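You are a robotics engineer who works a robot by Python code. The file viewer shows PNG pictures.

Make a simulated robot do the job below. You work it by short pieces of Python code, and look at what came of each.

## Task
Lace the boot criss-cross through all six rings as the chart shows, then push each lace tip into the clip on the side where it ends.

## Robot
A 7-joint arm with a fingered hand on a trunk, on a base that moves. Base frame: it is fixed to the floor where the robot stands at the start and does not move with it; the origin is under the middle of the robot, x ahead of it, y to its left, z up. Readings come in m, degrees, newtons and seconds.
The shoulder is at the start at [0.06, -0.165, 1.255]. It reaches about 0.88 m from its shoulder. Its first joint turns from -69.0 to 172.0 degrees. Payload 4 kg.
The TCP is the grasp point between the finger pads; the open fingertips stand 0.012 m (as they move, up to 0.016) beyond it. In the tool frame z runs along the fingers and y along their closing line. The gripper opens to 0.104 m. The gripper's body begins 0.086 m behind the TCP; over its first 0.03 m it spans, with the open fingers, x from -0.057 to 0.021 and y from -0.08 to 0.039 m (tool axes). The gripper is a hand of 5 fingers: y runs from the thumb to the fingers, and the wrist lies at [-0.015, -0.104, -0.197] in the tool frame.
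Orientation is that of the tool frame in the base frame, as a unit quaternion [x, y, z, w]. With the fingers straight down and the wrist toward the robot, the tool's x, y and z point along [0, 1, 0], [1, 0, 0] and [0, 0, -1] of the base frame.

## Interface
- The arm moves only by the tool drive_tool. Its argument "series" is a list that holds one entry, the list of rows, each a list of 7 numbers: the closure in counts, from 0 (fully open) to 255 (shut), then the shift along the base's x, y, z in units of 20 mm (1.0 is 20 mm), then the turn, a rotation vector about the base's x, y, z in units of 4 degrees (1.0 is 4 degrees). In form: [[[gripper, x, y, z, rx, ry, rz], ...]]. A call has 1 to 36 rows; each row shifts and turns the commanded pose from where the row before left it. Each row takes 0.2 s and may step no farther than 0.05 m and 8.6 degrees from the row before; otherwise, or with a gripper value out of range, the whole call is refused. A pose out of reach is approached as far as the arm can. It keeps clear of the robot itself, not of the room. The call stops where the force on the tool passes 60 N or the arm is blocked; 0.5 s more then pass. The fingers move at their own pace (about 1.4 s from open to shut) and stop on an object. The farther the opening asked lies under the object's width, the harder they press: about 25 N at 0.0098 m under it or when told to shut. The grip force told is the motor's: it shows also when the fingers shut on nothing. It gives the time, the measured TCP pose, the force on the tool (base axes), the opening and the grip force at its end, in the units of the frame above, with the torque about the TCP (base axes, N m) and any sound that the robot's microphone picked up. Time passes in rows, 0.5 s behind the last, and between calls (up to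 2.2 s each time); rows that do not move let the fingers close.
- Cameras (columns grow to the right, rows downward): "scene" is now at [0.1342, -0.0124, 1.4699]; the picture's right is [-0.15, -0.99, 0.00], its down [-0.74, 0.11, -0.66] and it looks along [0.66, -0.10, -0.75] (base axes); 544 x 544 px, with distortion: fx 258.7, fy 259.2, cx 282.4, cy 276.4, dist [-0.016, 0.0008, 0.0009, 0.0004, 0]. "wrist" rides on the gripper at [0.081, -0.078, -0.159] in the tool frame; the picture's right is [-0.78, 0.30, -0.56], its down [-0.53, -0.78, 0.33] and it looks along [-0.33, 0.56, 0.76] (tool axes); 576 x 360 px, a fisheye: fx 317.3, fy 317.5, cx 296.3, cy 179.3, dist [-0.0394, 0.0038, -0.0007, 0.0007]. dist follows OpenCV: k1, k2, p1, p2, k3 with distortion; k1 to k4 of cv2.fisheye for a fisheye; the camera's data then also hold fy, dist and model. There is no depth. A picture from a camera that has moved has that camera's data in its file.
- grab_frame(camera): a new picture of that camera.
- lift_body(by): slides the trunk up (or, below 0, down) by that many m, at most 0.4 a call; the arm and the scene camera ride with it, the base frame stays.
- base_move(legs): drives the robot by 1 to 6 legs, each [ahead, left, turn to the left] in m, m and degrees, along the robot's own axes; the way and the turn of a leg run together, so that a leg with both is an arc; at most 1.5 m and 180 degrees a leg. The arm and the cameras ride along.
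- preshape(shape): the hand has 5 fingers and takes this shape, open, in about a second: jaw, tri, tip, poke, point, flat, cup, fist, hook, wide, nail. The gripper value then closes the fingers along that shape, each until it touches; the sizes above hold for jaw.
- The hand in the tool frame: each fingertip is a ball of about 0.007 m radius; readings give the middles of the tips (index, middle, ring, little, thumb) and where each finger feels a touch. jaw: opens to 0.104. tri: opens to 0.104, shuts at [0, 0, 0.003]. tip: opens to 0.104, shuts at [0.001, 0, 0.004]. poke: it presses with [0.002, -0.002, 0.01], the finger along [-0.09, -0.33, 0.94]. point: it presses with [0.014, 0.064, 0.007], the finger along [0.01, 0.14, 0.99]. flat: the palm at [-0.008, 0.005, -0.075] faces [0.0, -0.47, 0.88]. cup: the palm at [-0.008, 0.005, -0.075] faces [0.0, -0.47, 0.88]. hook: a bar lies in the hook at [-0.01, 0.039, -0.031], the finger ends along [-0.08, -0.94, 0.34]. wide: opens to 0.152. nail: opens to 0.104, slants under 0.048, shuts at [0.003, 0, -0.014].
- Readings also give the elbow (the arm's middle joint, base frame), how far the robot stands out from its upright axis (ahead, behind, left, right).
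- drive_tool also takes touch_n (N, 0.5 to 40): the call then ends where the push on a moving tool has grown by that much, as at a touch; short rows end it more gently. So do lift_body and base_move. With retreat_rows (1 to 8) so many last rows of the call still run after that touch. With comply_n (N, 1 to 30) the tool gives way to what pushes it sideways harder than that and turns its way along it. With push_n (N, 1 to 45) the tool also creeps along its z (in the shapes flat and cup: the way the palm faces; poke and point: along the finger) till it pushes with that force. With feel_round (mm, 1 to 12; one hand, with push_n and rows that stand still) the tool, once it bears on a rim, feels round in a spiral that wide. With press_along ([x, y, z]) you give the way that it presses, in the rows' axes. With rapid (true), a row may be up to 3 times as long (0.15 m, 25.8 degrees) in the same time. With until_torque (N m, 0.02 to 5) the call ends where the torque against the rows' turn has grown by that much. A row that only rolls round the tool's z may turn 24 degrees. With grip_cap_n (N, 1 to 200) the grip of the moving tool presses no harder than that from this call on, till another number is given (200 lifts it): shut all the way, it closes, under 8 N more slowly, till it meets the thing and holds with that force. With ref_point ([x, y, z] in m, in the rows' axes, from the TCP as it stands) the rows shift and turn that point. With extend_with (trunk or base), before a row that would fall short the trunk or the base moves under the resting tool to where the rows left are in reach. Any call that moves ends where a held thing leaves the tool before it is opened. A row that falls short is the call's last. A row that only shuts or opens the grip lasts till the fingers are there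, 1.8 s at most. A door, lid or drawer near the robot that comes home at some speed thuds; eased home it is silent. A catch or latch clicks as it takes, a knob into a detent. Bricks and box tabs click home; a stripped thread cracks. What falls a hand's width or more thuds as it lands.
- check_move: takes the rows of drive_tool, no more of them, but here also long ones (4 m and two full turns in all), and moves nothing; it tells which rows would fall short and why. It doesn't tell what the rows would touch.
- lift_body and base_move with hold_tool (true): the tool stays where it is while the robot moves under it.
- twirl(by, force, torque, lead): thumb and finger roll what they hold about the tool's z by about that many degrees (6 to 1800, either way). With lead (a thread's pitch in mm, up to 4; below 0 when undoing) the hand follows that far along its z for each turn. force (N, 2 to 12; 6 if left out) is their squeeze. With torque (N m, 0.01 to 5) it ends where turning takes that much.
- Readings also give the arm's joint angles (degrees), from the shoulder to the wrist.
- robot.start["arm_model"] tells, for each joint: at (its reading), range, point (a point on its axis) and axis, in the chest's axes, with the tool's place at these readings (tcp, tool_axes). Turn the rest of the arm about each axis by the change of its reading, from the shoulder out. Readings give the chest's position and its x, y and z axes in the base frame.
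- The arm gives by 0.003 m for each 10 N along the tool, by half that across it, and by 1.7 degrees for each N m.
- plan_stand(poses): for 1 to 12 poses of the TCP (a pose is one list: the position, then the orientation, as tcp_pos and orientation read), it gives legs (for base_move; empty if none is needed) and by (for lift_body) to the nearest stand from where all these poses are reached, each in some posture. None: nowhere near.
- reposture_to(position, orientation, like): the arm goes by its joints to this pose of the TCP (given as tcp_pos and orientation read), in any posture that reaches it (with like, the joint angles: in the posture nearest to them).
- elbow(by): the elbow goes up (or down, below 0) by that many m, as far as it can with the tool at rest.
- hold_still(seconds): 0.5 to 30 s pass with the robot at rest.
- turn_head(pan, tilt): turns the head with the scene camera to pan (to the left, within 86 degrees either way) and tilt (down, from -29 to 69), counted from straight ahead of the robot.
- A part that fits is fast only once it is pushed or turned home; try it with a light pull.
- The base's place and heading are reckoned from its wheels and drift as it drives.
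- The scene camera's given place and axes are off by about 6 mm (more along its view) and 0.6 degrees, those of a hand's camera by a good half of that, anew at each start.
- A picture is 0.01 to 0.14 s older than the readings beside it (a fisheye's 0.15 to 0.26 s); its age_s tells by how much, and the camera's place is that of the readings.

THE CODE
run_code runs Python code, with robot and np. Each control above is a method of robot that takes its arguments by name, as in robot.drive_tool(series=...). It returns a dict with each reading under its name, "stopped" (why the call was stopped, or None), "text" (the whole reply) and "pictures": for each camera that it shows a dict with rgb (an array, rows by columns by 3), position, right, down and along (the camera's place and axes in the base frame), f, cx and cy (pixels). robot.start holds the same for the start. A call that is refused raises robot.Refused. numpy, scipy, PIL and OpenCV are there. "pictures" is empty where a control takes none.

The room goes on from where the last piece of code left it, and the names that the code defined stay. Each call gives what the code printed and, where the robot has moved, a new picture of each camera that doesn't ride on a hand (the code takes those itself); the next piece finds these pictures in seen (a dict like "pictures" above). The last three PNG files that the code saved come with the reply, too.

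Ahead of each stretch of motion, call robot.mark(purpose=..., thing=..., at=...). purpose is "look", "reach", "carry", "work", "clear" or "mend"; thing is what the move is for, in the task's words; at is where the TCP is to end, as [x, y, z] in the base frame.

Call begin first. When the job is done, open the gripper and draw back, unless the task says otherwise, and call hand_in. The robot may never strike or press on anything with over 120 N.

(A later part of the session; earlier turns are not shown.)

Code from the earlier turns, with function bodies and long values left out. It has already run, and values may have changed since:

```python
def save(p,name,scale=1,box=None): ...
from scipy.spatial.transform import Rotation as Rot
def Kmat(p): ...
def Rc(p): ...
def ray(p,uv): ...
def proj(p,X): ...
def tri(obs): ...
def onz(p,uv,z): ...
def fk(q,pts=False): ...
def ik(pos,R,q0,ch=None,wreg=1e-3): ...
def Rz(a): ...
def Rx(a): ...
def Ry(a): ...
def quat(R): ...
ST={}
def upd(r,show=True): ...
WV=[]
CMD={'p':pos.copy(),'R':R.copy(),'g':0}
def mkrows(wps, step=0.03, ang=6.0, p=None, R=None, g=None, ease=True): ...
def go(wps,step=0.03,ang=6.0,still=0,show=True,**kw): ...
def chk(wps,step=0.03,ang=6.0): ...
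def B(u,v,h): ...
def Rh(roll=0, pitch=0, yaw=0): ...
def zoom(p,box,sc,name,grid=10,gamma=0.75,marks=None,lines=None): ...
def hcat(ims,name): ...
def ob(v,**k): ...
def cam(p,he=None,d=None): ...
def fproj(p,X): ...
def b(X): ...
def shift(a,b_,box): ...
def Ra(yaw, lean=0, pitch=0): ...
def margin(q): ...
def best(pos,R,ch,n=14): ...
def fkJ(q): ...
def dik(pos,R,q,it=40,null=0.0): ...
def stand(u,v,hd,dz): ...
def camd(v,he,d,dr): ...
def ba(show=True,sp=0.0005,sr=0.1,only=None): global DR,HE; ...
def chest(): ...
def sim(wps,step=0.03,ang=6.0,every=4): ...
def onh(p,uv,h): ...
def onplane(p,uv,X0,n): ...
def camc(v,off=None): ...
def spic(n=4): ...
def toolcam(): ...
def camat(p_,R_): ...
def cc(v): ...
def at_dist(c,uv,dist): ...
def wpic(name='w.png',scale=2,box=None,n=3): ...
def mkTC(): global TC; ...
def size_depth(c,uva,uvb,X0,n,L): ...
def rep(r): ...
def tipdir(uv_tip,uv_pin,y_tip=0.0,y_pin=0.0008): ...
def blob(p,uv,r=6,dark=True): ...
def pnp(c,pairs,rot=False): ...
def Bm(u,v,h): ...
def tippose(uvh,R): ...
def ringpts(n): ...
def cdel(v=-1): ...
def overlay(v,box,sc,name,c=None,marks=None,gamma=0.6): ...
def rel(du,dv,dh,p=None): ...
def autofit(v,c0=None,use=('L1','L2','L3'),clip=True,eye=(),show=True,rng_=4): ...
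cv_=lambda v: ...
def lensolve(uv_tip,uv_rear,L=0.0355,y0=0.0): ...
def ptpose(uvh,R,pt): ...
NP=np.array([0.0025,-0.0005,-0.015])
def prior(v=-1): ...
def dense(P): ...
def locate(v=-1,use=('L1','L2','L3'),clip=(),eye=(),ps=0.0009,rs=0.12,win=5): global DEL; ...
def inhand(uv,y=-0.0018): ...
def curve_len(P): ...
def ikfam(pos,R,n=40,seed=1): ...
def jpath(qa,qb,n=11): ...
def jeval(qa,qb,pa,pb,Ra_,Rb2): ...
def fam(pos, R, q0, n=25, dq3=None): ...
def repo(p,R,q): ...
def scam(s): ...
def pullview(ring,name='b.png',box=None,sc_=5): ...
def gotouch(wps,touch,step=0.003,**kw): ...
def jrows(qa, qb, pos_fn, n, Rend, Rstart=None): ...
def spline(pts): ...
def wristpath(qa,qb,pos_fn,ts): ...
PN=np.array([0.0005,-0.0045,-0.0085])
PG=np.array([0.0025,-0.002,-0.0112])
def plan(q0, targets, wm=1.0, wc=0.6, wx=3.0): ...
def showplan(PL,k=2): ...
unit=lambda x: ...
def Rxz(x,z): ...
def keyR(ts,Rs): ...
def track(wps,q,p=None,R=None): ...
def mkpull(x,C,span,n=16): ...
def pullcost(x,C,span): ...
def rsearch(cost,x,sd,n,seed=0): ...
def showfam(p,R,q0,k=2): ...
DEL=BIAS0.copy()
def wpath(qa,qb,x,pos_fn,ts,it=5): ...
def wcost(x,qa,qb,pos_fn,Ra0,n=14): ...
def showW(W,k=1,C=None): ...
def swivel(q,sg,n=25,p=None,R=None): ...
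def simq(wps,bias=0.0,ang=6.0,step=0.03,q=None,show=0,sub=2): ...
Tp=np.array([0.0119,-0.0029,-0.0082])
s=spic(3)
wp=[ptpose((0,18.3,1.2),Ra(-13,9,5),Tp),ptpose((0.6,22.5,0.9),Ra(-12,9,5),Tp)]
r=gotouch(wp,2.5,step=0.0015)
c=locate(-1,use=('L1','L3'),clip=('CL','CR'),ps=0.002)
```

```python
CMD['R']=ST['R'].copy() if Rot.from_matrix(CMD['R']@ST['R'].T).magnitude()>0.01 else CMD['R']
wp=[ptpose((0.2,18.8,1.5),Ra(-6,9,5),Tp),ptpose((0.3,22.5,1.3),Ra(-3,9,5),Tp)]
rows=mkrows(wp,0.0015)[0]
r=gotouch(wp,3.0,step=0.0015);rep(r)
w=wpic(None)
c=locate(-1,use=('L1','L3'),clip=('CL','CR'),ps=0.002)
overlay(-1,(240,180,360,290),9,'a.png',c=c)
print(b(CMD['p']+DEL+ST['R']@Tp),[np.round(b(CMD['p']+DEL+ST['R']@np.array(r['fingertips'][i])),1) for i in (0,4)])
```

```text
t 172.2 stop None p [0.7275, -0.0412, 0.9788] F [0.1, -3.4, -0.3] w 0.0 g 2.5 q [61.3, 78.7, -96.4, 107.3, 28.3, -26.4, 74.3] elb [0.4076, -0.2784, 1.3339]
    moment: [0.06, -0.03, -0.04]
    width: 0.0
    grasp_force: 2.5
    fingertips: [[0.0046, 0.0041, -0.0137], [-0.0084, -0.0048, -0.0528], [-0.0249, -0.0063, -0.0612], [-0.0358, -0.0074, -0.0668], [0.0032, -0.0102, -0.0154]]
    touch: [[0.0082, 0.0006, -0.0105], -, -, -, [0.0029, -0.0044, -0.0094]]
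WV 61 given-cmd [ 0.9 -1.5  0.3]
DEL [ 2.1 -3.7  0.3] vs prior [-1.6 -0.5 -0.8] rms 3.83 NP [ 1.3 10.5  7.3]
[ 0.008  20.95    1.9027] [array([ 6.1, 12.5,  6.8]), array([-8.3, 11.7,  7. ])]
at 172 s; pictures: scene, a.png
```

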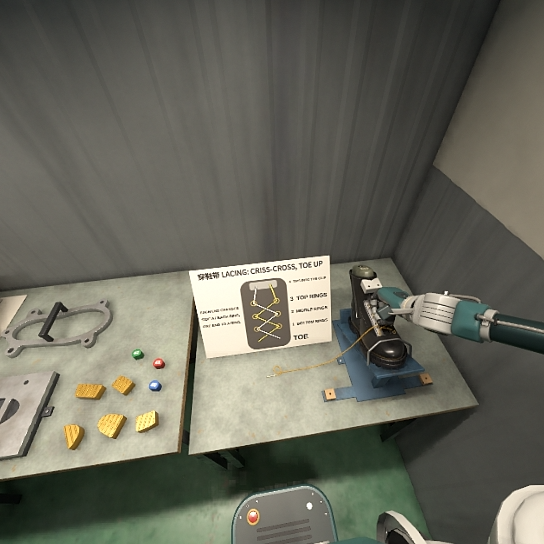

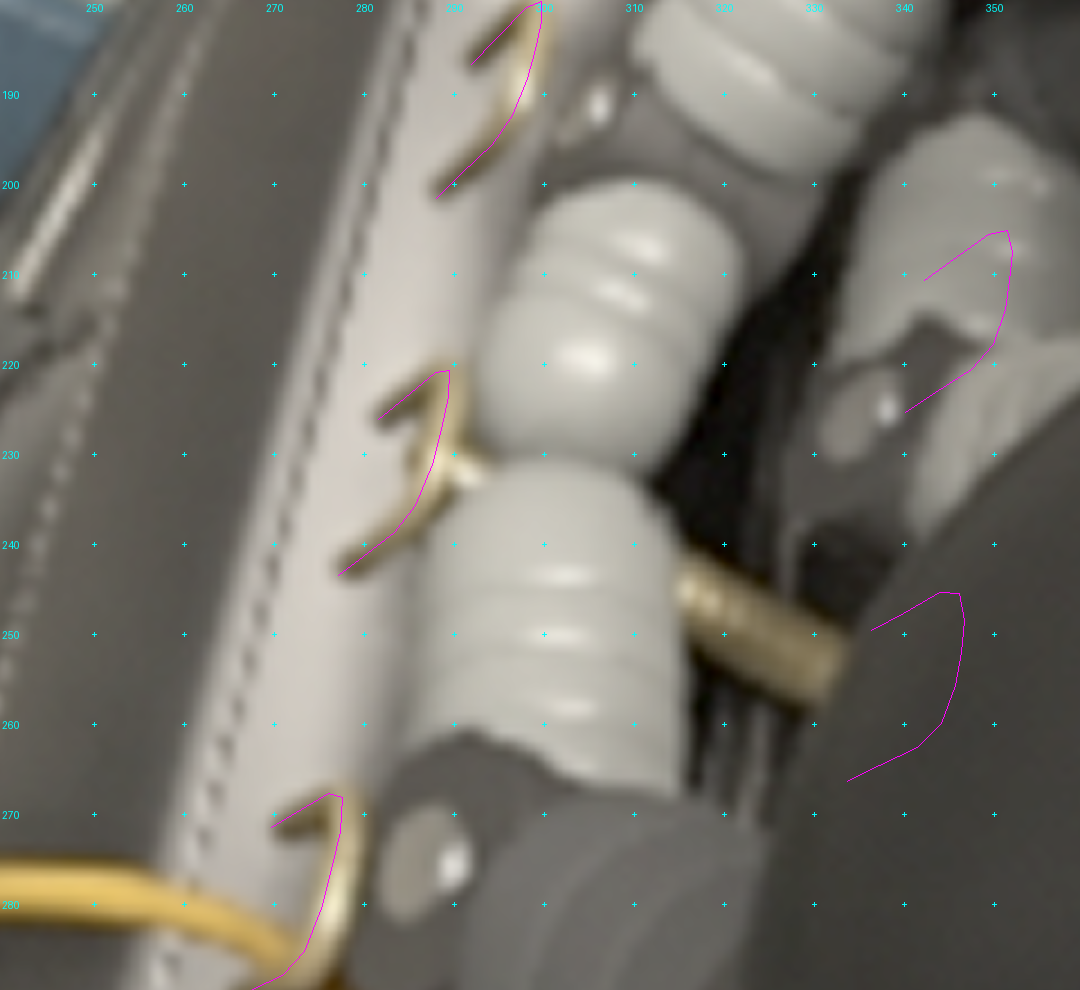

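```python
robot.mark(purpose='reach',thing='rear of the lace tip lying in the middle left ring',at=ptpose((-1.3,-8,7),Ra(-3,-6,5),NP)[0].tolist())
r=go([(rel(0,-1.2,-0.6),None,None),(None,None,222)],still=1);rep(r)
w=wpic(None);I1=overlay(-1,(250,190,360,290),6,None)
r=go([ptpose((0,4,9),Ra(-3,4,5),NP),ptpose((-1.0,-7.5,8.5),Ra(-3,-6,5),NP)],step=0.006,ang=4,still=2);rep(r)
w=wpic('w.png')
c=locate(-1,use=('L1','L2','L3'),clip=('CL',),ps=0.002)
I2=overlay(-1,(235,190,345,290),6,None,c=c);hcat([I1,I2],'a.png')
print([np.round(b(CMD['p']+DEL+ST['R']@np.array(r['fingertips'][i])),1) for i in (0,4)])
```

```text
t 174.6 stop None p [0.7278, -0.0408, 0.978] F [1.1, -1.0, 0.3] w 0.0141 g 0.0 q [61.1, 78.7, -96.5, 107.1, 28.3, -26.0, 74.2] elb [0.4076, -0.2784, 1.3339]
  err mm [ 0.1 -0.6  0.1] deg [-0.16 -0.05 -0.38]
    mean force: [0.42, -0.83, 0.37]
    moment: [0.02, -0.01, 0.01]
    width: 0.0141
    grasp_force: 0.0
    fingertips: [[0.0021, 0.0151, -0.0138], [-0.0079, -0.0046, -0.0469], [-0.0246, -0.0079, -0.0564], [-0.0364, -0.0078, -0.0617], [0.0027, -0.0151, -0.0155]]
    touch: [-, -, -, -, [0.0087, -0.0251, -0.016]]
WV 62 given-cmd [-0.2  0.5  0.8]
t 176.1 stop None p [0.7292, -0.0614, 0.9827] F [-0.2, 0.0, -0.8] w 0.0142 g 0.1 q [61.3, 77.1, -95.5, 111.1, 20.8, -42.8, 72.3] elb [0.414, -0.2731, 1.3318]
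  err mm [ 0.  -0.5  2.5] deg [-0.33  0.02  0.26]
    mean force: [0.73, 0.19, 0.15]
    moment: [0.02, -0.01, 0.01]
    width: 0.0142
    grasp_force: 0.1
    fingertips: [[0.0021, 0.0151, -0.0138], [-0.0079, -0.0046, -0.0469], [-0.0246, -0.0079, -0.0564], [-0.0364, -0.0078, -0.0617], [0.0021, -0.0143, -0.0142]]
WV 63 given-cmd [-1.3 -0.3  1.4]
DEL [ 1.2 -2.1  0.9] vs prior [-0.3 -0.1 -1.3] rms 0.55 NP [-2.  -5.8  9.1]
[array([13.6, -7.1,  9.3]), array([-15.7,  -5.6,   7.2])]
at 176 s; pictures: scene, w.png, a.png
```

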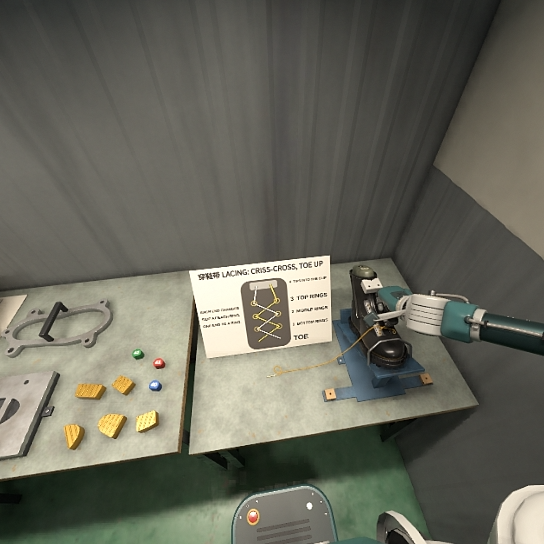

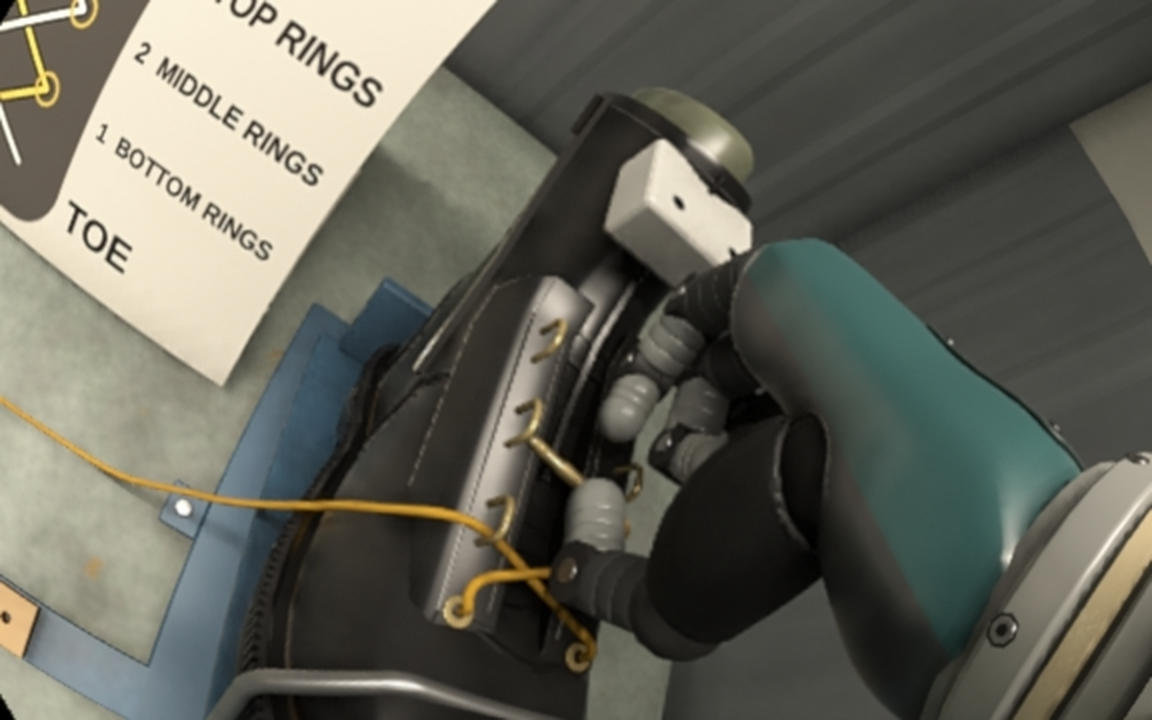

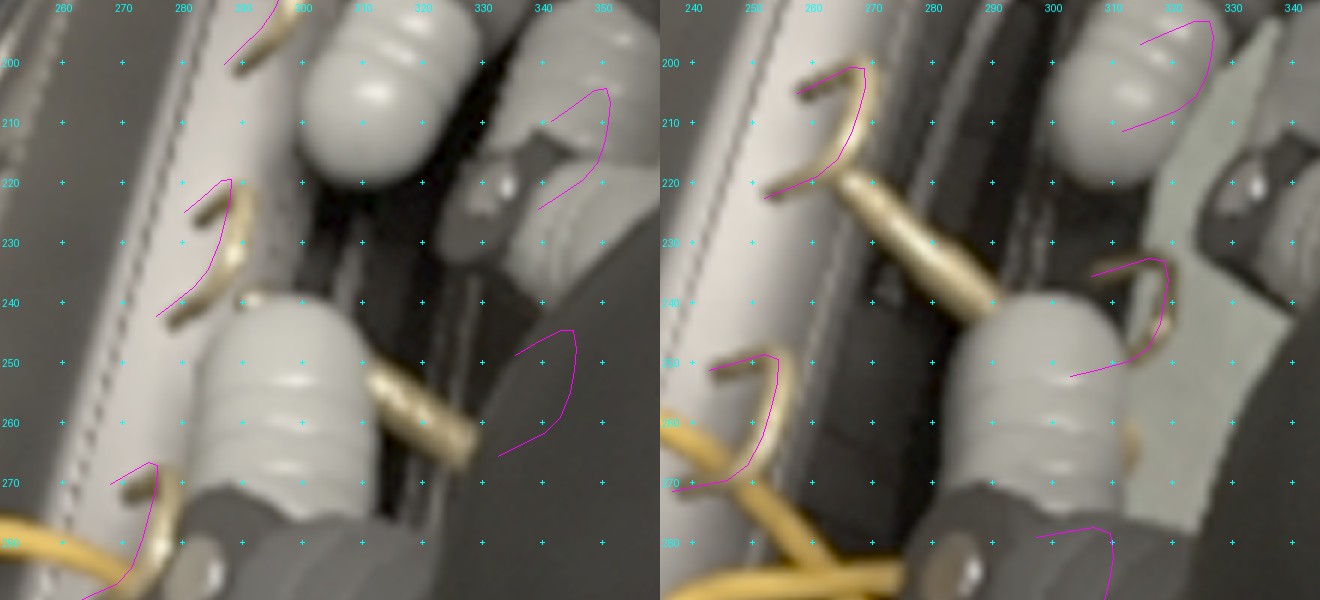

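```python
overlay(-1,(250,200,325,275),13,'a.png',c=c)
c62=locate(62,use=('L1','L2','L3'),clip=('CL',),ps=0.002)
c=locate(63,use=('L1','L2','L3','R2'),clip=('CL',),ps=0.002)
for h in (-1,0.3,1.5):
    print(h,[np.round(b(onh(c,uv,h)),1) for uv in [(264.3,217.3),(276,228),(289,239.7)]],[np.round(b(onh(c62,uv,h)),1) for uv in [(289,238.3),(313,254),(327.5,265)]])
```

```text
DEL [ 2.9 -2.3 -0.1] vs prior [ 0.3 -1.1 -1.7] rms 0.46 NP [ 2.1 10.7  6.3]
DEL [ 1.1 -2.   0.9] vs prior [-0.4 -0.  -1.3] rms 0.53 NP [-2.  -5.7  9. ]
-1 [array([-1.4, 16.1, -1. ]), array([-3.5,  6.7, -1. ]), array([-5.8, -4. , -1. ])] [array([-1.8, 15.9, -1. ]), array([-5.3, -1.2, -1. ]), array([ -8.6, -12.1,  -1. ])]
0.3 [array([-2.2, 16.8,  0.3]), array([-4.3,  7.6,  0.3]), array([-6.6, -3.1,  0.3])] [array([-2.5, 16.4,  0.3]), array([-6. , -0.5,  0.3]), array([ -9.3, -11.4,   0.3])]
1.5 [array([-3. , 17.5,  1.5]), array([-5. ,  8.3,  1.5]), array([-7.3, -2.3,  1.5])] [array([-3.2, 16.8,  1.5]), array([-6.6,  0. ,  1.5]), array([ -9.8, -10.7,   1.5])]
at 176 s; pictures: a.png
```

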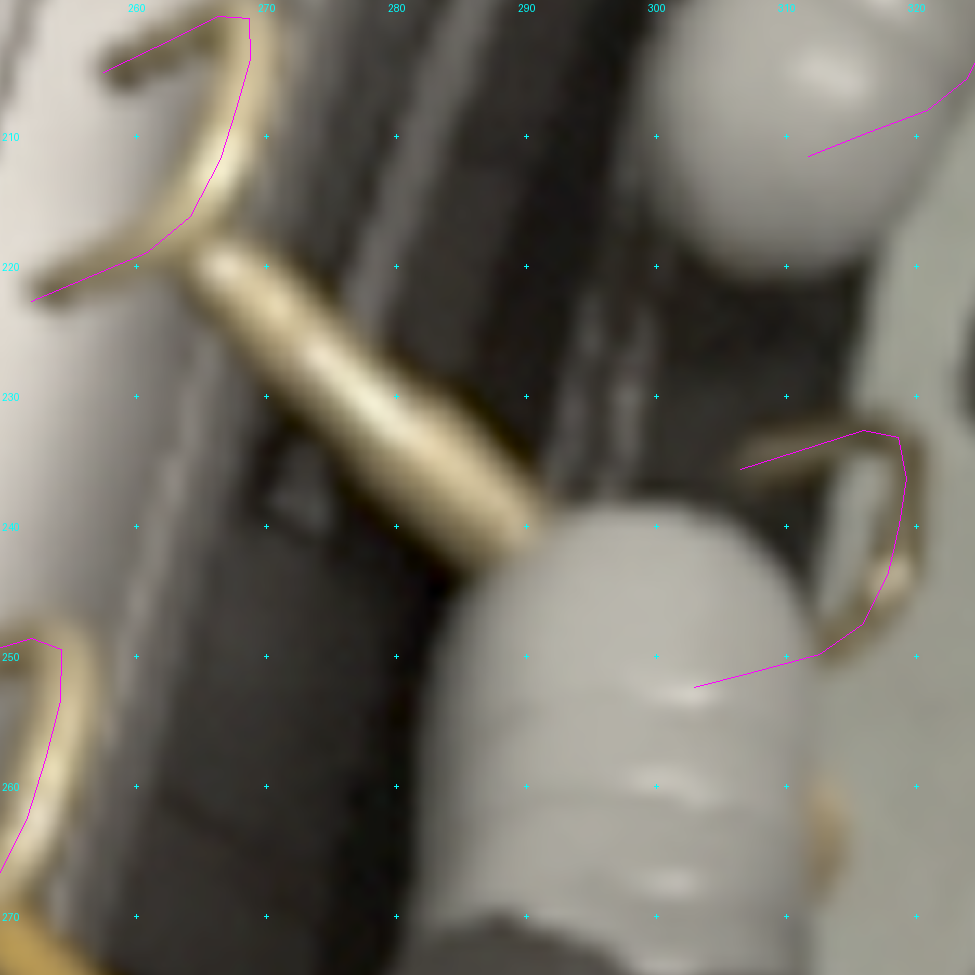

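```python
RG=Ra(-6,-12,2)
wp=[ptpose((-8.0,-10,8),RG,NP),ptpose((-8.1,-10.2,4.0),RG,NP)]
robot.mark(purpose='reach',thing='rear of the lace tip lying before the middle left ring',at=wp[-1][0].tolist())
r=go(wp[:1],step=0.005,ang=3,still=1)
r=gotouch(wp[1:],1.8,step=0.001);rep(r)
w=wpic(None)
c=locate(-1,use=('L1','L2','L3'),clip=('CL',),ps=0.002)
overlay(-1,(235,180,345,290),9,'a.png',c=c,marks=[fproj(c,CMD['p']+DEL+ST['R']@PG)[0]])
print([np.round(b(CMD['p']+DEL+ST['R']@np.array(r['fingertips'][i])),1) for i in (0,4)])
```

```text
t 177.4 stop None p [0.7217, -0.0684, 0.9809] F [0.1, -0.1, 0.2] w 0.0142 g 0.0 q [62.1, 74.7, -95.6, 112.4, 22.1, -53.5, 70.8] elb [0.4285, -0.2682, 1.3261]
  err mm [-1.5 -0.5  1.3] deg [-0.33 -0.08  0.23]
t 178.9 stop stopped in row 5: the force on the tool changed by as much as was asked; the commanded pose now lies on the row's line, as far along as the tool got p [0.7228, -0.0679, 0.9778] F [-0.4, 0.7, -1.0] w 0.0141 g 0.0 q [61.8, 74.5, -95.6, 111.9, 21.9, -53.3, 70.9] elb [0.4245, -0.2647, 1.3211]
    moment: [-0.02, 0.0, 0.02]
    width: 0.0141
    grasp_force: 0.0
    fingertips: [[0.0027, 0.015, -0.0142], [-0.0079, -0.0046, -0.0469], [-0.0246, -0.0079, -0.0564], [-0.0364, -0.0078, -0.0617], [0.0021, -0.0143, -0.0142]]
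WV 64 given-cmd [-1.   1.   0.2]
DEL [ 1.7 -2.   0.3] vs prior [-0.1 -1.3 -0.7] rms 0.17 NP [ -7.5 -10.    4.4]
[array([  7.9, -11.5,   4.1]), array([-21.3,  -9.2,   3.2])]
at 179 s; pictures: scene, a.png
```

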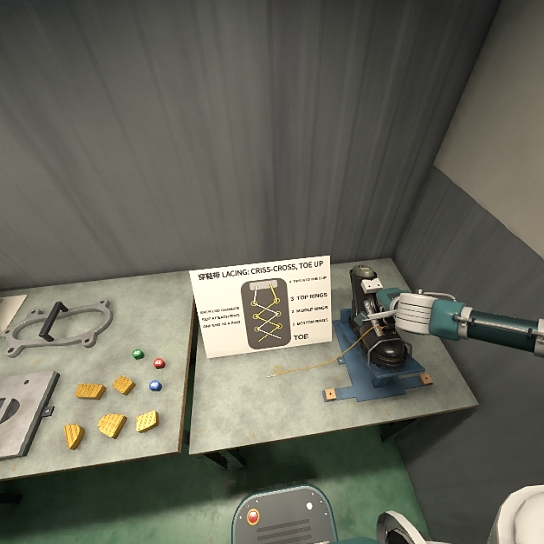

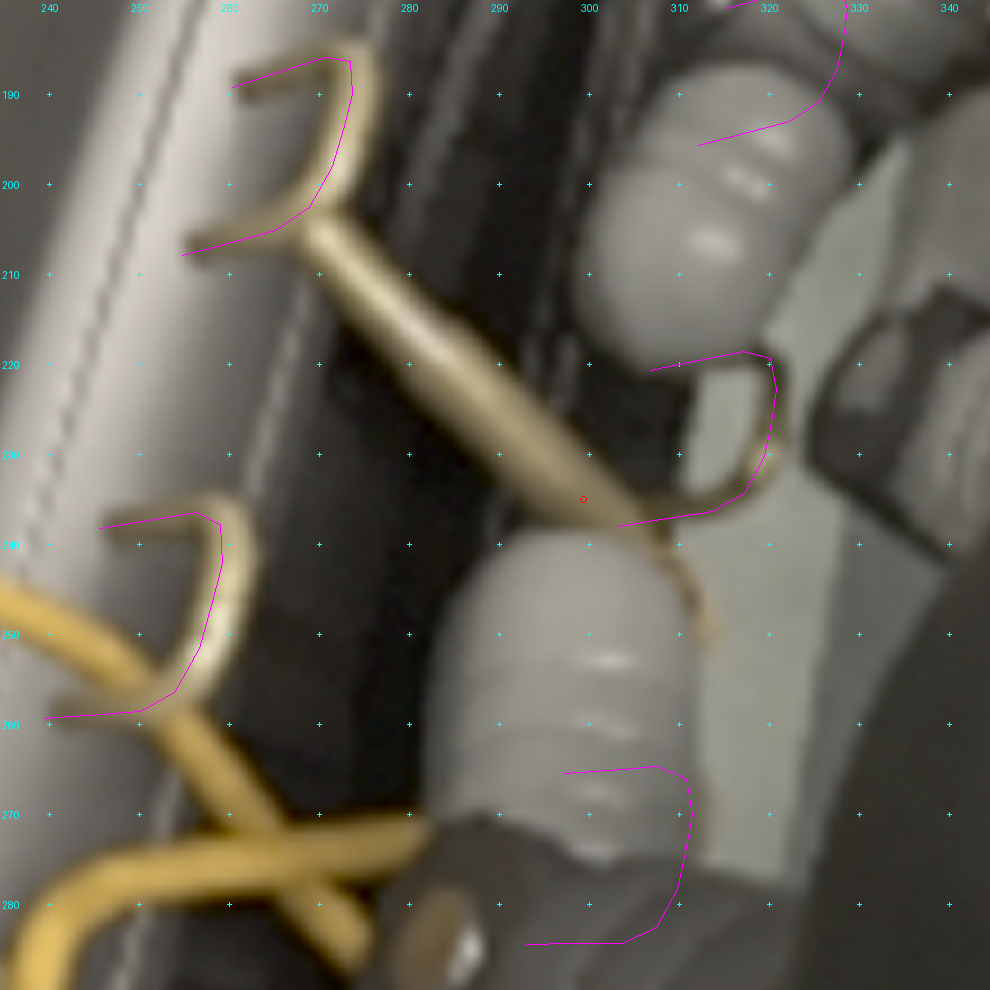

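```python
r=go([(None,None,255)],still=3,grip_cap_n=3);rep(r)
w=wpic(None)
c=locate(-1,use=('L1','L2','L3'),clip=('CL',),ps=0.002)
overlay(-1,(235,180,345,290),9,'a.png',c=c)
```

```text
t 180.8 stop None p [0.7225, -0.069, 0.9781] F [-0.1, -0.4, 0.4] w 0.0 g 3.5 q [61.8, 74.7, -95.6, 112.1, 21.9, -53.3, 70.9] elb [0.4259, -0.2658, 1.3226]
  err mm [-0.7 -0.9  1.6] deg [-0.33 -0.08  0.23]
    mean force: [0.01, 0.23, 0.52]
    moment: [-0.03, 0.0, -0.02]
    width: 0.0
    grasp_force: 3.5
    fingertips: [[0.0049, 0.0028, -0.0131], [-0.008, -0.0036, -0.0529], [-0.0251, -0.006, -0.0597], [-0.0365, -0.0076, -0.0664], [0.0016, -0.0086, -0.0163]]
WV 65 given-cmd [-1.6  0.2  0.8]
DEL [ 0.5 -2.2  0.8] vs prior [-0.6 -0.7 -0.9] rms 0.45 NP [ -8.7 -10.3   4.8]
at 181 s; pictures: scene, a.png
```

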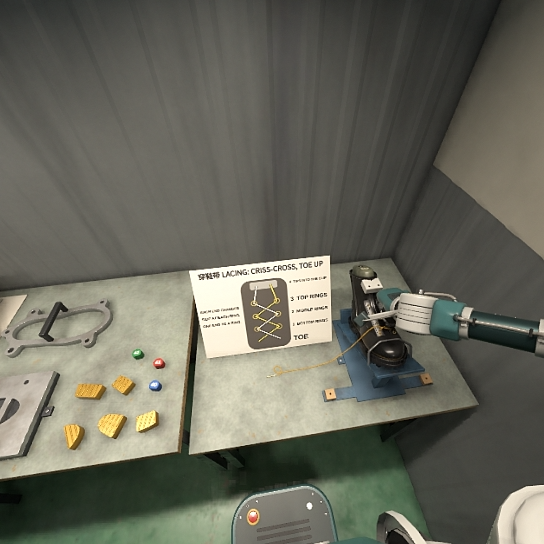

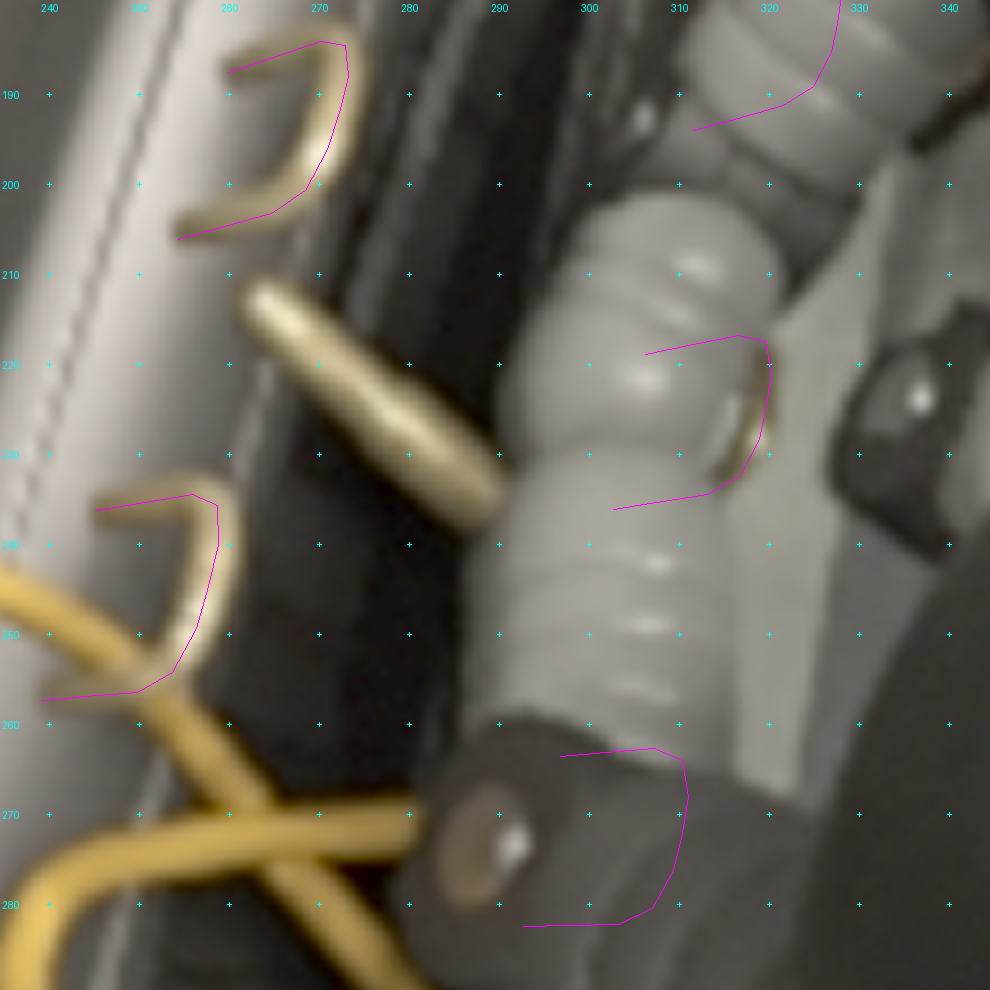

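```python
robot.mark(purpose='mend',thing='rear of the lace tip, pinch missed',at=CMD['p'].tolist())
r=go([(None,None,226)],still=2);rep(r)
w=wpic(None)
c=locate(-1,use=('L1','L2','L3'),clip=('CL',),ps=0.002)
overlay(-1,(235,180,345,290),9,'a.png',c=c,marks=[fproj(c,CMD['p']+DEL+ST['R']@PG)[0]])
c64=WV[64]['c'];c63=WV[63]['c'];c62=WV[62]['c']
for h in (-4,-2.5,-1,0.5):
    print(h,[np.round(b(onh(c64,uv,h)),1) for uv in [(268,202.5),(299,233.2)]],[np.round(b(onh(c63,uv,h)),1) for uv in [(264.3,217.3),(289,239.7)]],[np.round(b(onh(c62,uv,h)),1) for uv in [(289,238.3),(313,254),(327.5,265)]])
```

```text
t 182.0 stop None p [0.7225, -0.069, 0.9781] F [0.3, -0.4, -0.6] w 0.0131 g 0.1 q [61.8, 74.6, -95.6, 112.1, 21.9, -53.3, 70.9] elb [0.4259, -0.2658, 1.3226]
  err mm [-0.7 -0.9  1.6] deg [-0.49 -0.24  0.24]
    mean force: [0.18, 0.14, -0.04]
    moment: [0.0, 0.01, -0.02]
    width: 0.0131
    grasp_force: 0.1
    fingertips: [[0.0031, 0.0122, -0.0141], [-0.0097, -0.0032, -0.0467], [-0.0257, -0.0074, -0.056], [-0.0358, -0.0078, -0.0621], [0.0021, -0.0135, -0.0157]]
WV 66 given-cmd [-1.4 -0.2  1.3]
DEL [ 0.6 -2.5  0.6] vs prior [-0.8 -0.6 -1.5] rms 0.36 NP [ -8.7 -10.5   4.6]
-4 [array([ 0.7, 13.8, -4. ]), array([ -5.5, -14.3,  -4. ])] [array([ 0.4, 14.4, -4. ]), array([-4.1, -6.2, -4. ])] [array([-0.2, 14.8, -4. ]), array([-3.8, -2.6, -4. ]), array([ -7.1, -13.7,  -4. ])]
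-2.5 [array([-0.2, 14.9, -2.5]), array([ -6.3, -12.9,  -2.5])] [array([-0.5, 15.3, -2.5]), array([-5. , -5.1, -2.5])] [array([-1. , 15.3, -2.5]), array([-4.6, -1.9, -2.5]), array([ -7.9, -12.9,  -2.5])]
-1 [array([-1.2, 16. , -1. ]), array([ -7.2, -11.5,  -1. ])] [array([-1.4, 16.1, -1. ]), array([-5.8, -4. , -1. ])] [array([-1.8, 15.9, -1. ]), array([-5.3, -1.2, -1. ]), array([ -8.6, -12.1,  -1. ])]
0.5 [array([-2.1, 17. ,  0.5]), array([ -8. , -10.1,   0.5])] [array([-2.4, 17. ,  0.5]), array([-6.7, -3. ,  0.5])] [array([-2.6, 16.5,  0.5]), array([-6.1, -0.4,  0.5]), array([ -9.4, -11.3,   0.5])]
at 182 s; pictures: scene, a.png
```

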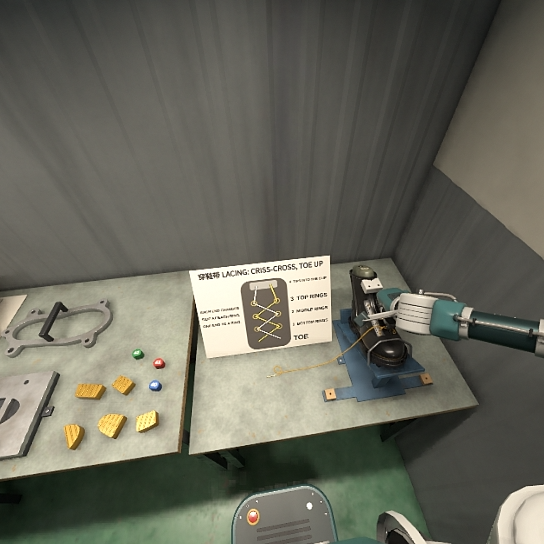

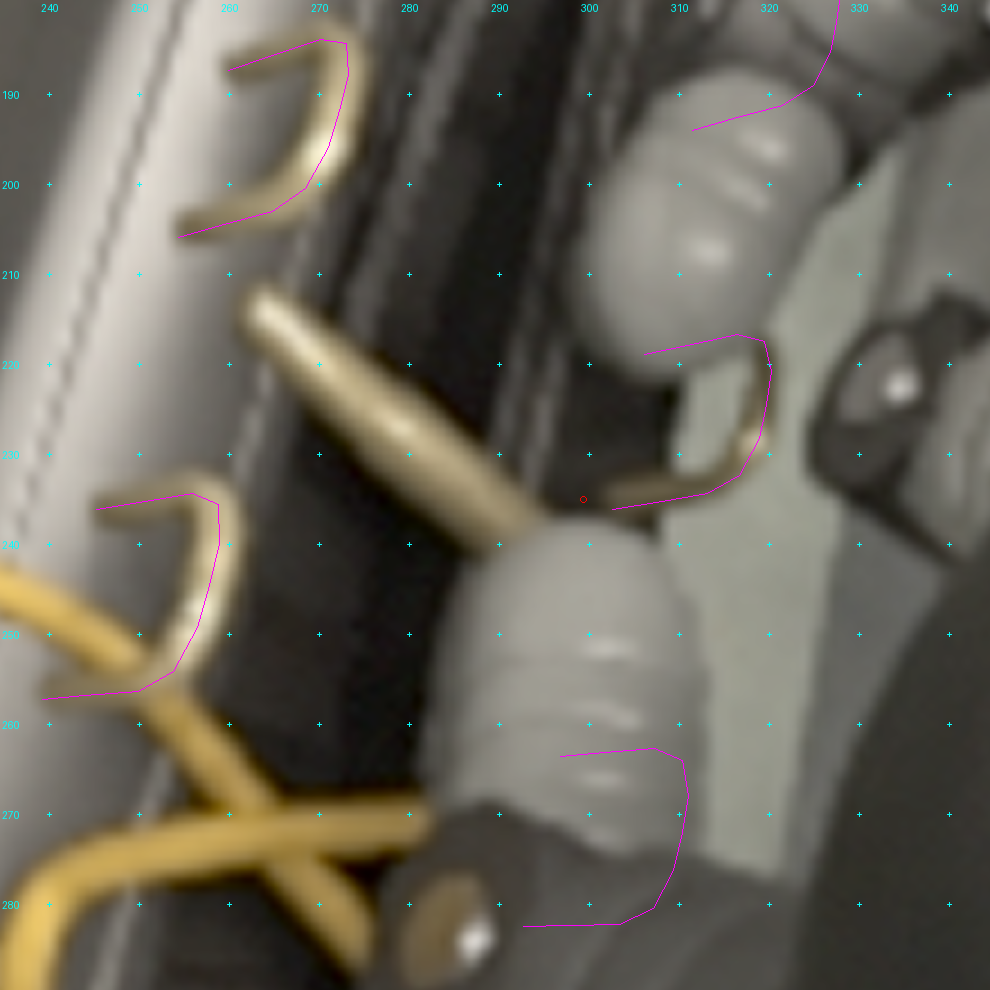

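```python
a1=b(onh(c,(262.3,211.7),-2));a2=b(onh(c,(291,238),-2));d=(a1-a2)/np.linalg.norm(a1-a2);print(a1,a2,np.degrees(np.arctan2(d[0],d[1])))
gp=a2+d*((-11.5-a2[1])/d[1]);print(gp,np.linalg.norm(gp-a1))
PG2=np.array([0.0025,-0.0025,-0.0112])
wp=[ptpose((gp[0],gp[1],0.0),RG,PG2),ptpose((gp[0],gp[1],-3.2),RG,PG2)]
r=gotouch(wp,2.5,step=0.001);rep(r)
r=go([],still=2)
w=wpic(None)
c=locate(-1,use=('L1','L2','L3'),clip=('CL',),ps=0.002)
overlay(-1,(235,180,345,290),9,'a.png',c=c,marks=[fproj(c,CMD['p']+DEL+ST['R']@PG)[0]])
print([np.round(b(CMD['p']+DEL+ST['R']@np.array(r['fingertips'][i])),1) for i in (0,4)])
```

```text
[-8.2853 16.6025 -2.    ] [-13.0498  -7.8037  -2.    ] 11.04608579094585
[-13.7714 -11.5     -2.    ] 28.63297868025708
t 183.9 stop None p [0.7184, -0.0701, 0.9744] F [-0.6, -0.3, 0.8] w 0.013 g 0.0 q [61.1, 74.7, -95.7, 112.2, 21.0, -53.1, 71.7] elb [0.4273, -0.2671, 1.3239]
    moment: [0.0, 0.01, -0.02]
    width: 0.013
    grasp_force: 0.0
    fingertips: [[0.0031, 0.0122, -0.0141], [-0.0097, -0.0032, -0.0467], [-0.0257, -0.0074, -0.056], [-0.0359, -0.0075, -0.0621], [0.0021, -0.0135, -0.0157]]
    touch: [-, -, -, -, [0.0039, -0.0145, -0.007]]
t 184.4 stop None p [0.7185, -0.07, 0.9743] F [-1.2, 0.5, 1.3] w 0.013 g 0.1 q [61.1, 74.6, -95.7, 112.1, 21.0, -53.1, 71.6] elb [0.4273, -0.2671, 1.3239]
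  err mm [-1.6 -1.   1.9] deg [-0.41 -0.01  0.13]
WV 67 given-cmd [-1.8  1.   0.3]
DEL [ 0.5 -1.8  0.8] vs prior [-0.4 -1.1 -0.3] rms 0.48 NP [-11.9 -10.1   0.7]
[array([  0.8, -11. ,   0.2]), array([-24.9,  -9.1,   1.1])]
at 184 s; pictures: scene, a.png
```

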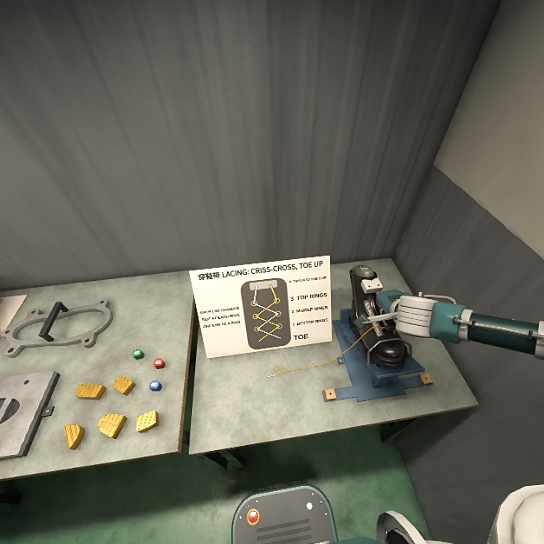

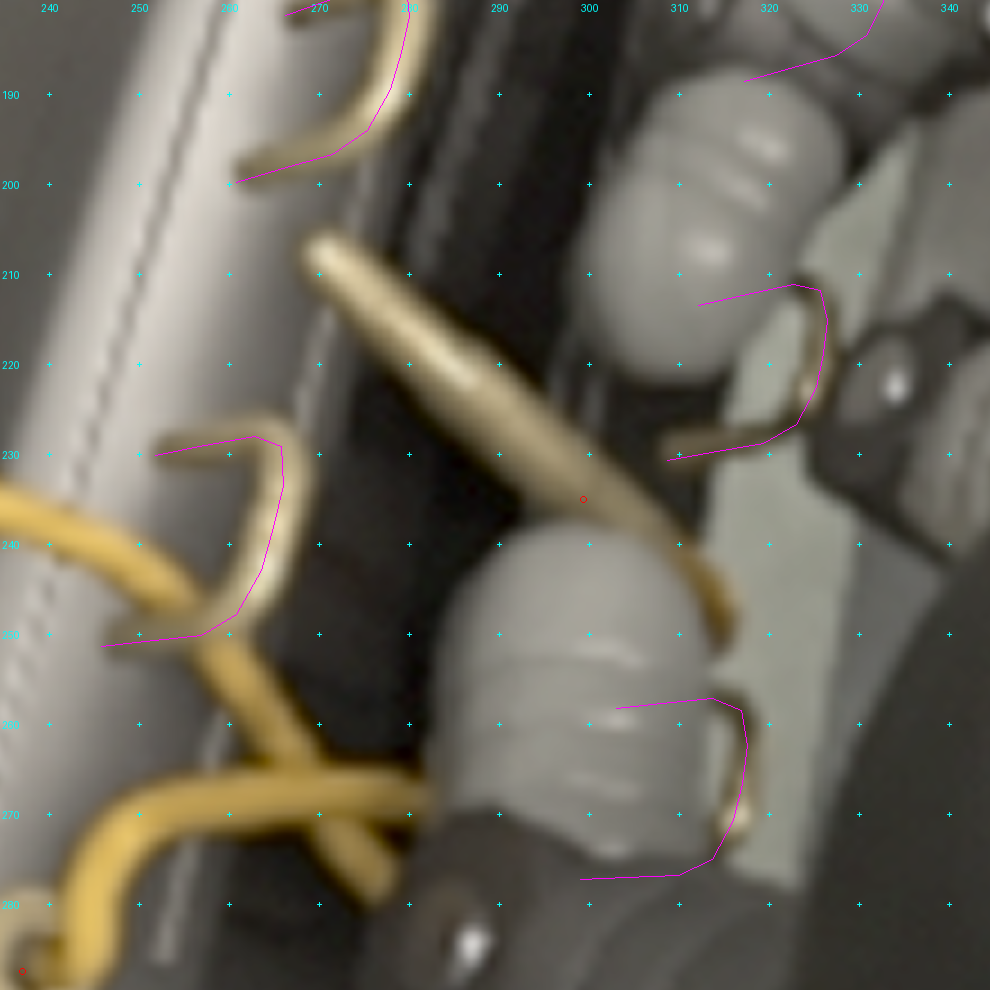

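```python
r=go([(None,None,255)],still=3,grip_cap_n=3);rep(r)
w=wpic(None)
c=locate(-1,use=('L1','L2','L3'),clip=('CL',),ps=0.002)
overlay(-1,(235,180,345,290),9,'a.png',c=c)
```

```text
t 186.0 stop None p [0.7187, -0.0696, 0.9745] F [0.8, 0.6, 1.3] w 0.0 g 3.0 q [61.1, 74.7, -95.7, 112.2, 21.0, -53.1, 71.7] elb [0.4273, -0.2671, 1.3239]
  err mm [-1.4 -0.6  2.1] deg [-0.4  -0.17  0.15]
    mean force: [0.35, 0.59, 1.78]
    moment: [0.0, -0.02, -0.01]
    width: 0.0
    grasp_force: 3.0
    fingertips: [[0.004, 0.0046, -0.0137], [-0.0091, -0.0049, -0.0525], [-0.025, -0.0069, -0.06], [-0.0362, -0.0064, -0.0659], [0.0019, -0.01, -0.0144]]
    touch: [[0.002, 0.0032, -0.0084], -, -, -, [0.0005, -0.0041, -0.0074]]
WV 68 given-cmd [-1.4  1.2  0.7]
DEL [ 0.8 -1.2  1.1] vs prior [-0.7 -0.8 -0.5] rms 0.61 NP [-11.7  -9.6   1. ]
at 186 s; pictures: scene, a.png
```

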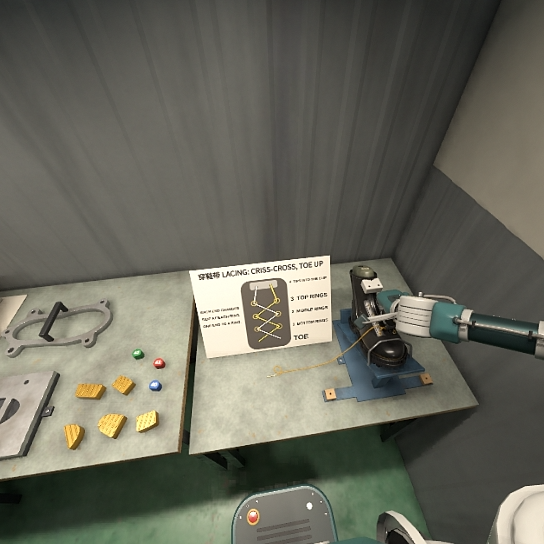

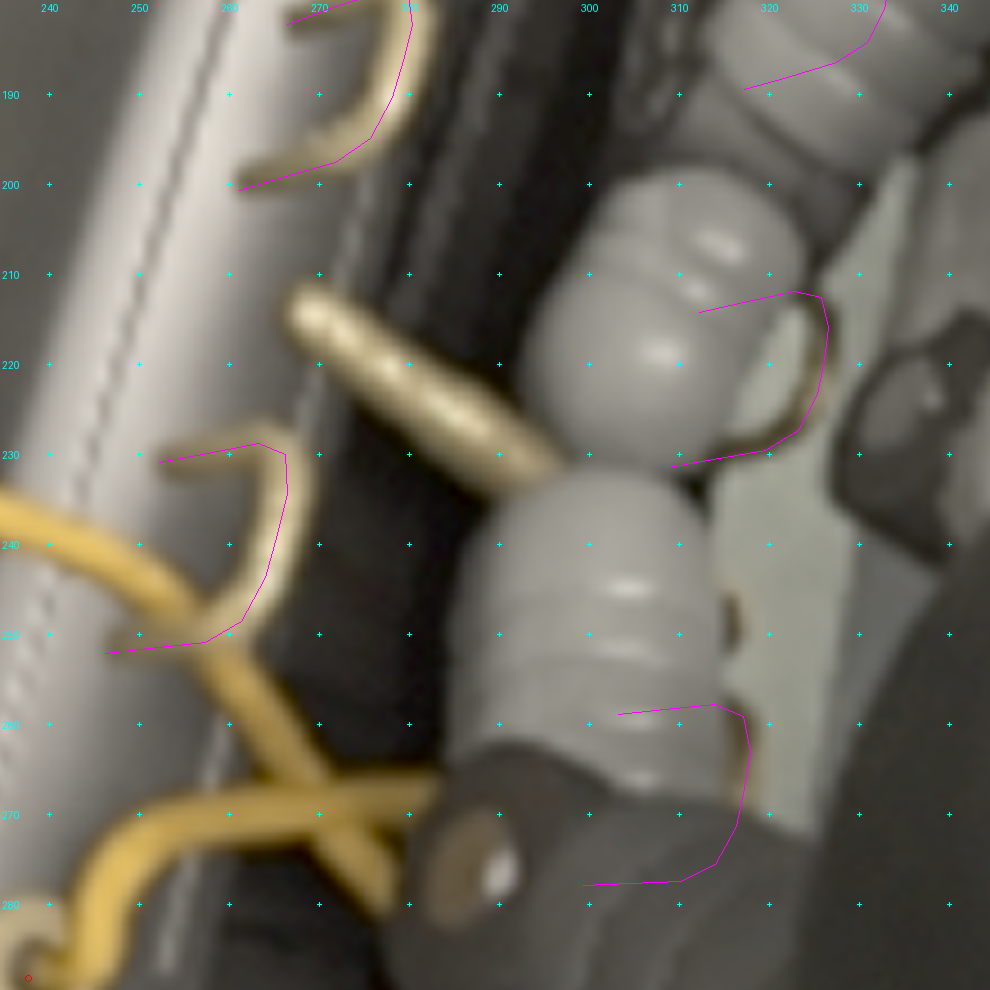

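```python
X=onh(c,(267.5,213),-2.5);Tp=ST['R'].T@(X-CMD['p']-DEL);print(b(X),Tp*1000);inhand((267.5,213),-0.002)
wp=[ptpose((b(X)[0]+2,b(X)[1]-1,1),RG,Tp),ptpose((-0.5,14.5,1.0),Ra(-12,-16,2),Tp)]
robot.mark(purpose='work',thing='lace tip, through the middle left ring',at=ptpose((0,12,-1),Ra(0,0,2),PN)[0].tolist())
r=go(wp,step=0.004,ang=3,still=2);rep(r)
w=wpic(None)
c=locate(-1,use=('L1','L2','L3'),clip=('CL',),ps=0.002)
overlay(-1,(235,180,345,290),9,'a.png',c=c)
```

```text
[-12.0019  16.1784  -2.5   ] [ 28.2547  -3.5469 -17.1116]
in hand [ 27.1  -2.  -14.1]
t 187.5 stop None p [0.7258, -0.0702, 0.9802] F [-1.3, 0.4, -0.6] w 0.0 g 3.1 q [61.8, 71.0, -94.6, 111.3, 22.1, -63.1, 74.0] elb [0.4449, -0.2584, 1.3122]
  err mm [-2.5 -0.6  2.4] deg [-0.01  0.21 -0.02]
    mean force: [-1.25, -0.32, 0.1]
    moment: [0.01, -0.05, -0.03]
    width: 0.0
    grasp_force: 3.1
    fingertips: [[0.0038, 0.0057, -0.0152], [-0.0091, -0.0049, -0.0525], [-0.025, -0.0069, -0.06], [-0.0362, -0.0064, -0.0659], [0.0033, -0.0104, -0.0147]]
    touch: [[0.0032, -0.0002, -0.0089], -, -, -, [0.0005, -0.005, -0.0072]]
WV 69 given-cmd [-2.3 -0.2  2. ]
DEL [ 0.6 -3.   0.9] vs prior [ 0.1 -1.1 -1.9] rms 0.17 NP [ -3.1 -12.7   5.8]
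at 188 s; pictures: scene, a.png
```

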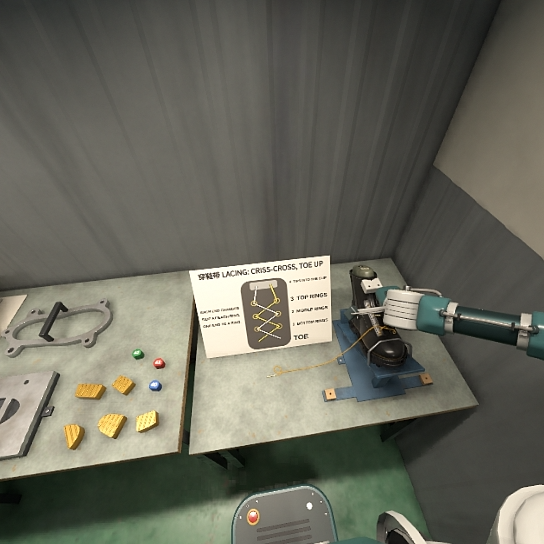

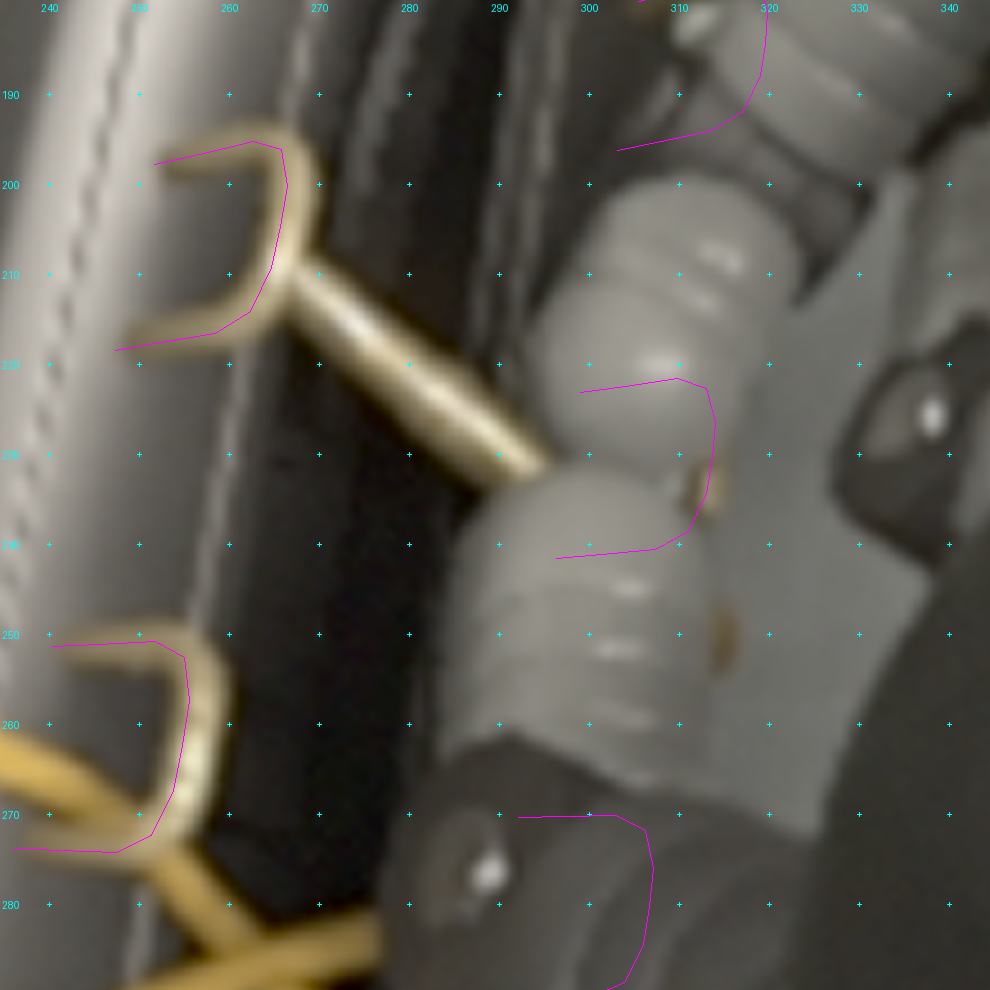

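```python
for h in (-2,0,2): print(b(onh(c,(265,207.5),h)),b(onh(c,(292,231),h)))
r=go([(rel(-1,10.5,-1),Ra(-10,-16,2),None)],step=0.003,still=2);rep(r)
w=wpic(None)
c=locate(-1,use=('L1','L2','L3'),clip=('CL',),ps=0.002)
overlay(-1,(235,180,345,290),9,'a.png',c=c)
```

```text
[ 2.9462 12.7288 -2.    ] [ -2.5066 -11.0637  -2.    ]
[ 1.9577 14.4521  0.    ] [-3.4058 -8.9507  0.    ]
[ 0.9692 16.1754  2.    ] [-4.305  -6.8378  2.    ]
t 188.8 stop None p [0.7244, -0.0594, 0.9784] F [0.4, -0.5, 0.0] w 0.0 g 2.9 q [61.5, 70.6, -94.7, 112.2, 21.2, -62.9, 73.3] elb [0.4424, -0.2548, 1.3115]
  err mm [-0.8  0.1  1.6] deg [-0.23  0.25  0.02]
    mean force: [-0.06, -0.58, 0.89]
    moment: [-0.01, -0.03, -0.02]
    width: 0.0
    grasp_force: 2.9
    fingertips: [[0.0038, 0.0057, -0.0152], [-0.0091, -0.0049, -0.0525], [-0.025, -0.0069, -0.06], [-0.0362, -0.0064, -0.0659], [0.0033, -0.0104, -0.0147]]
    touch: [[0.0018, -0.0011, -0.0095], -, -, -, [0.0012, -0.0053, -0.009]]
WV 70 given-cmd [-2.1 -0.1  1. ]
DEL [-0.3 -2.3 -0.1] vs prior [-0.9 -0.6 -1.9] rms 0.62 NP [-5.2 -1.4  3.8]
at 189 s; pictures: scene, a.png
```

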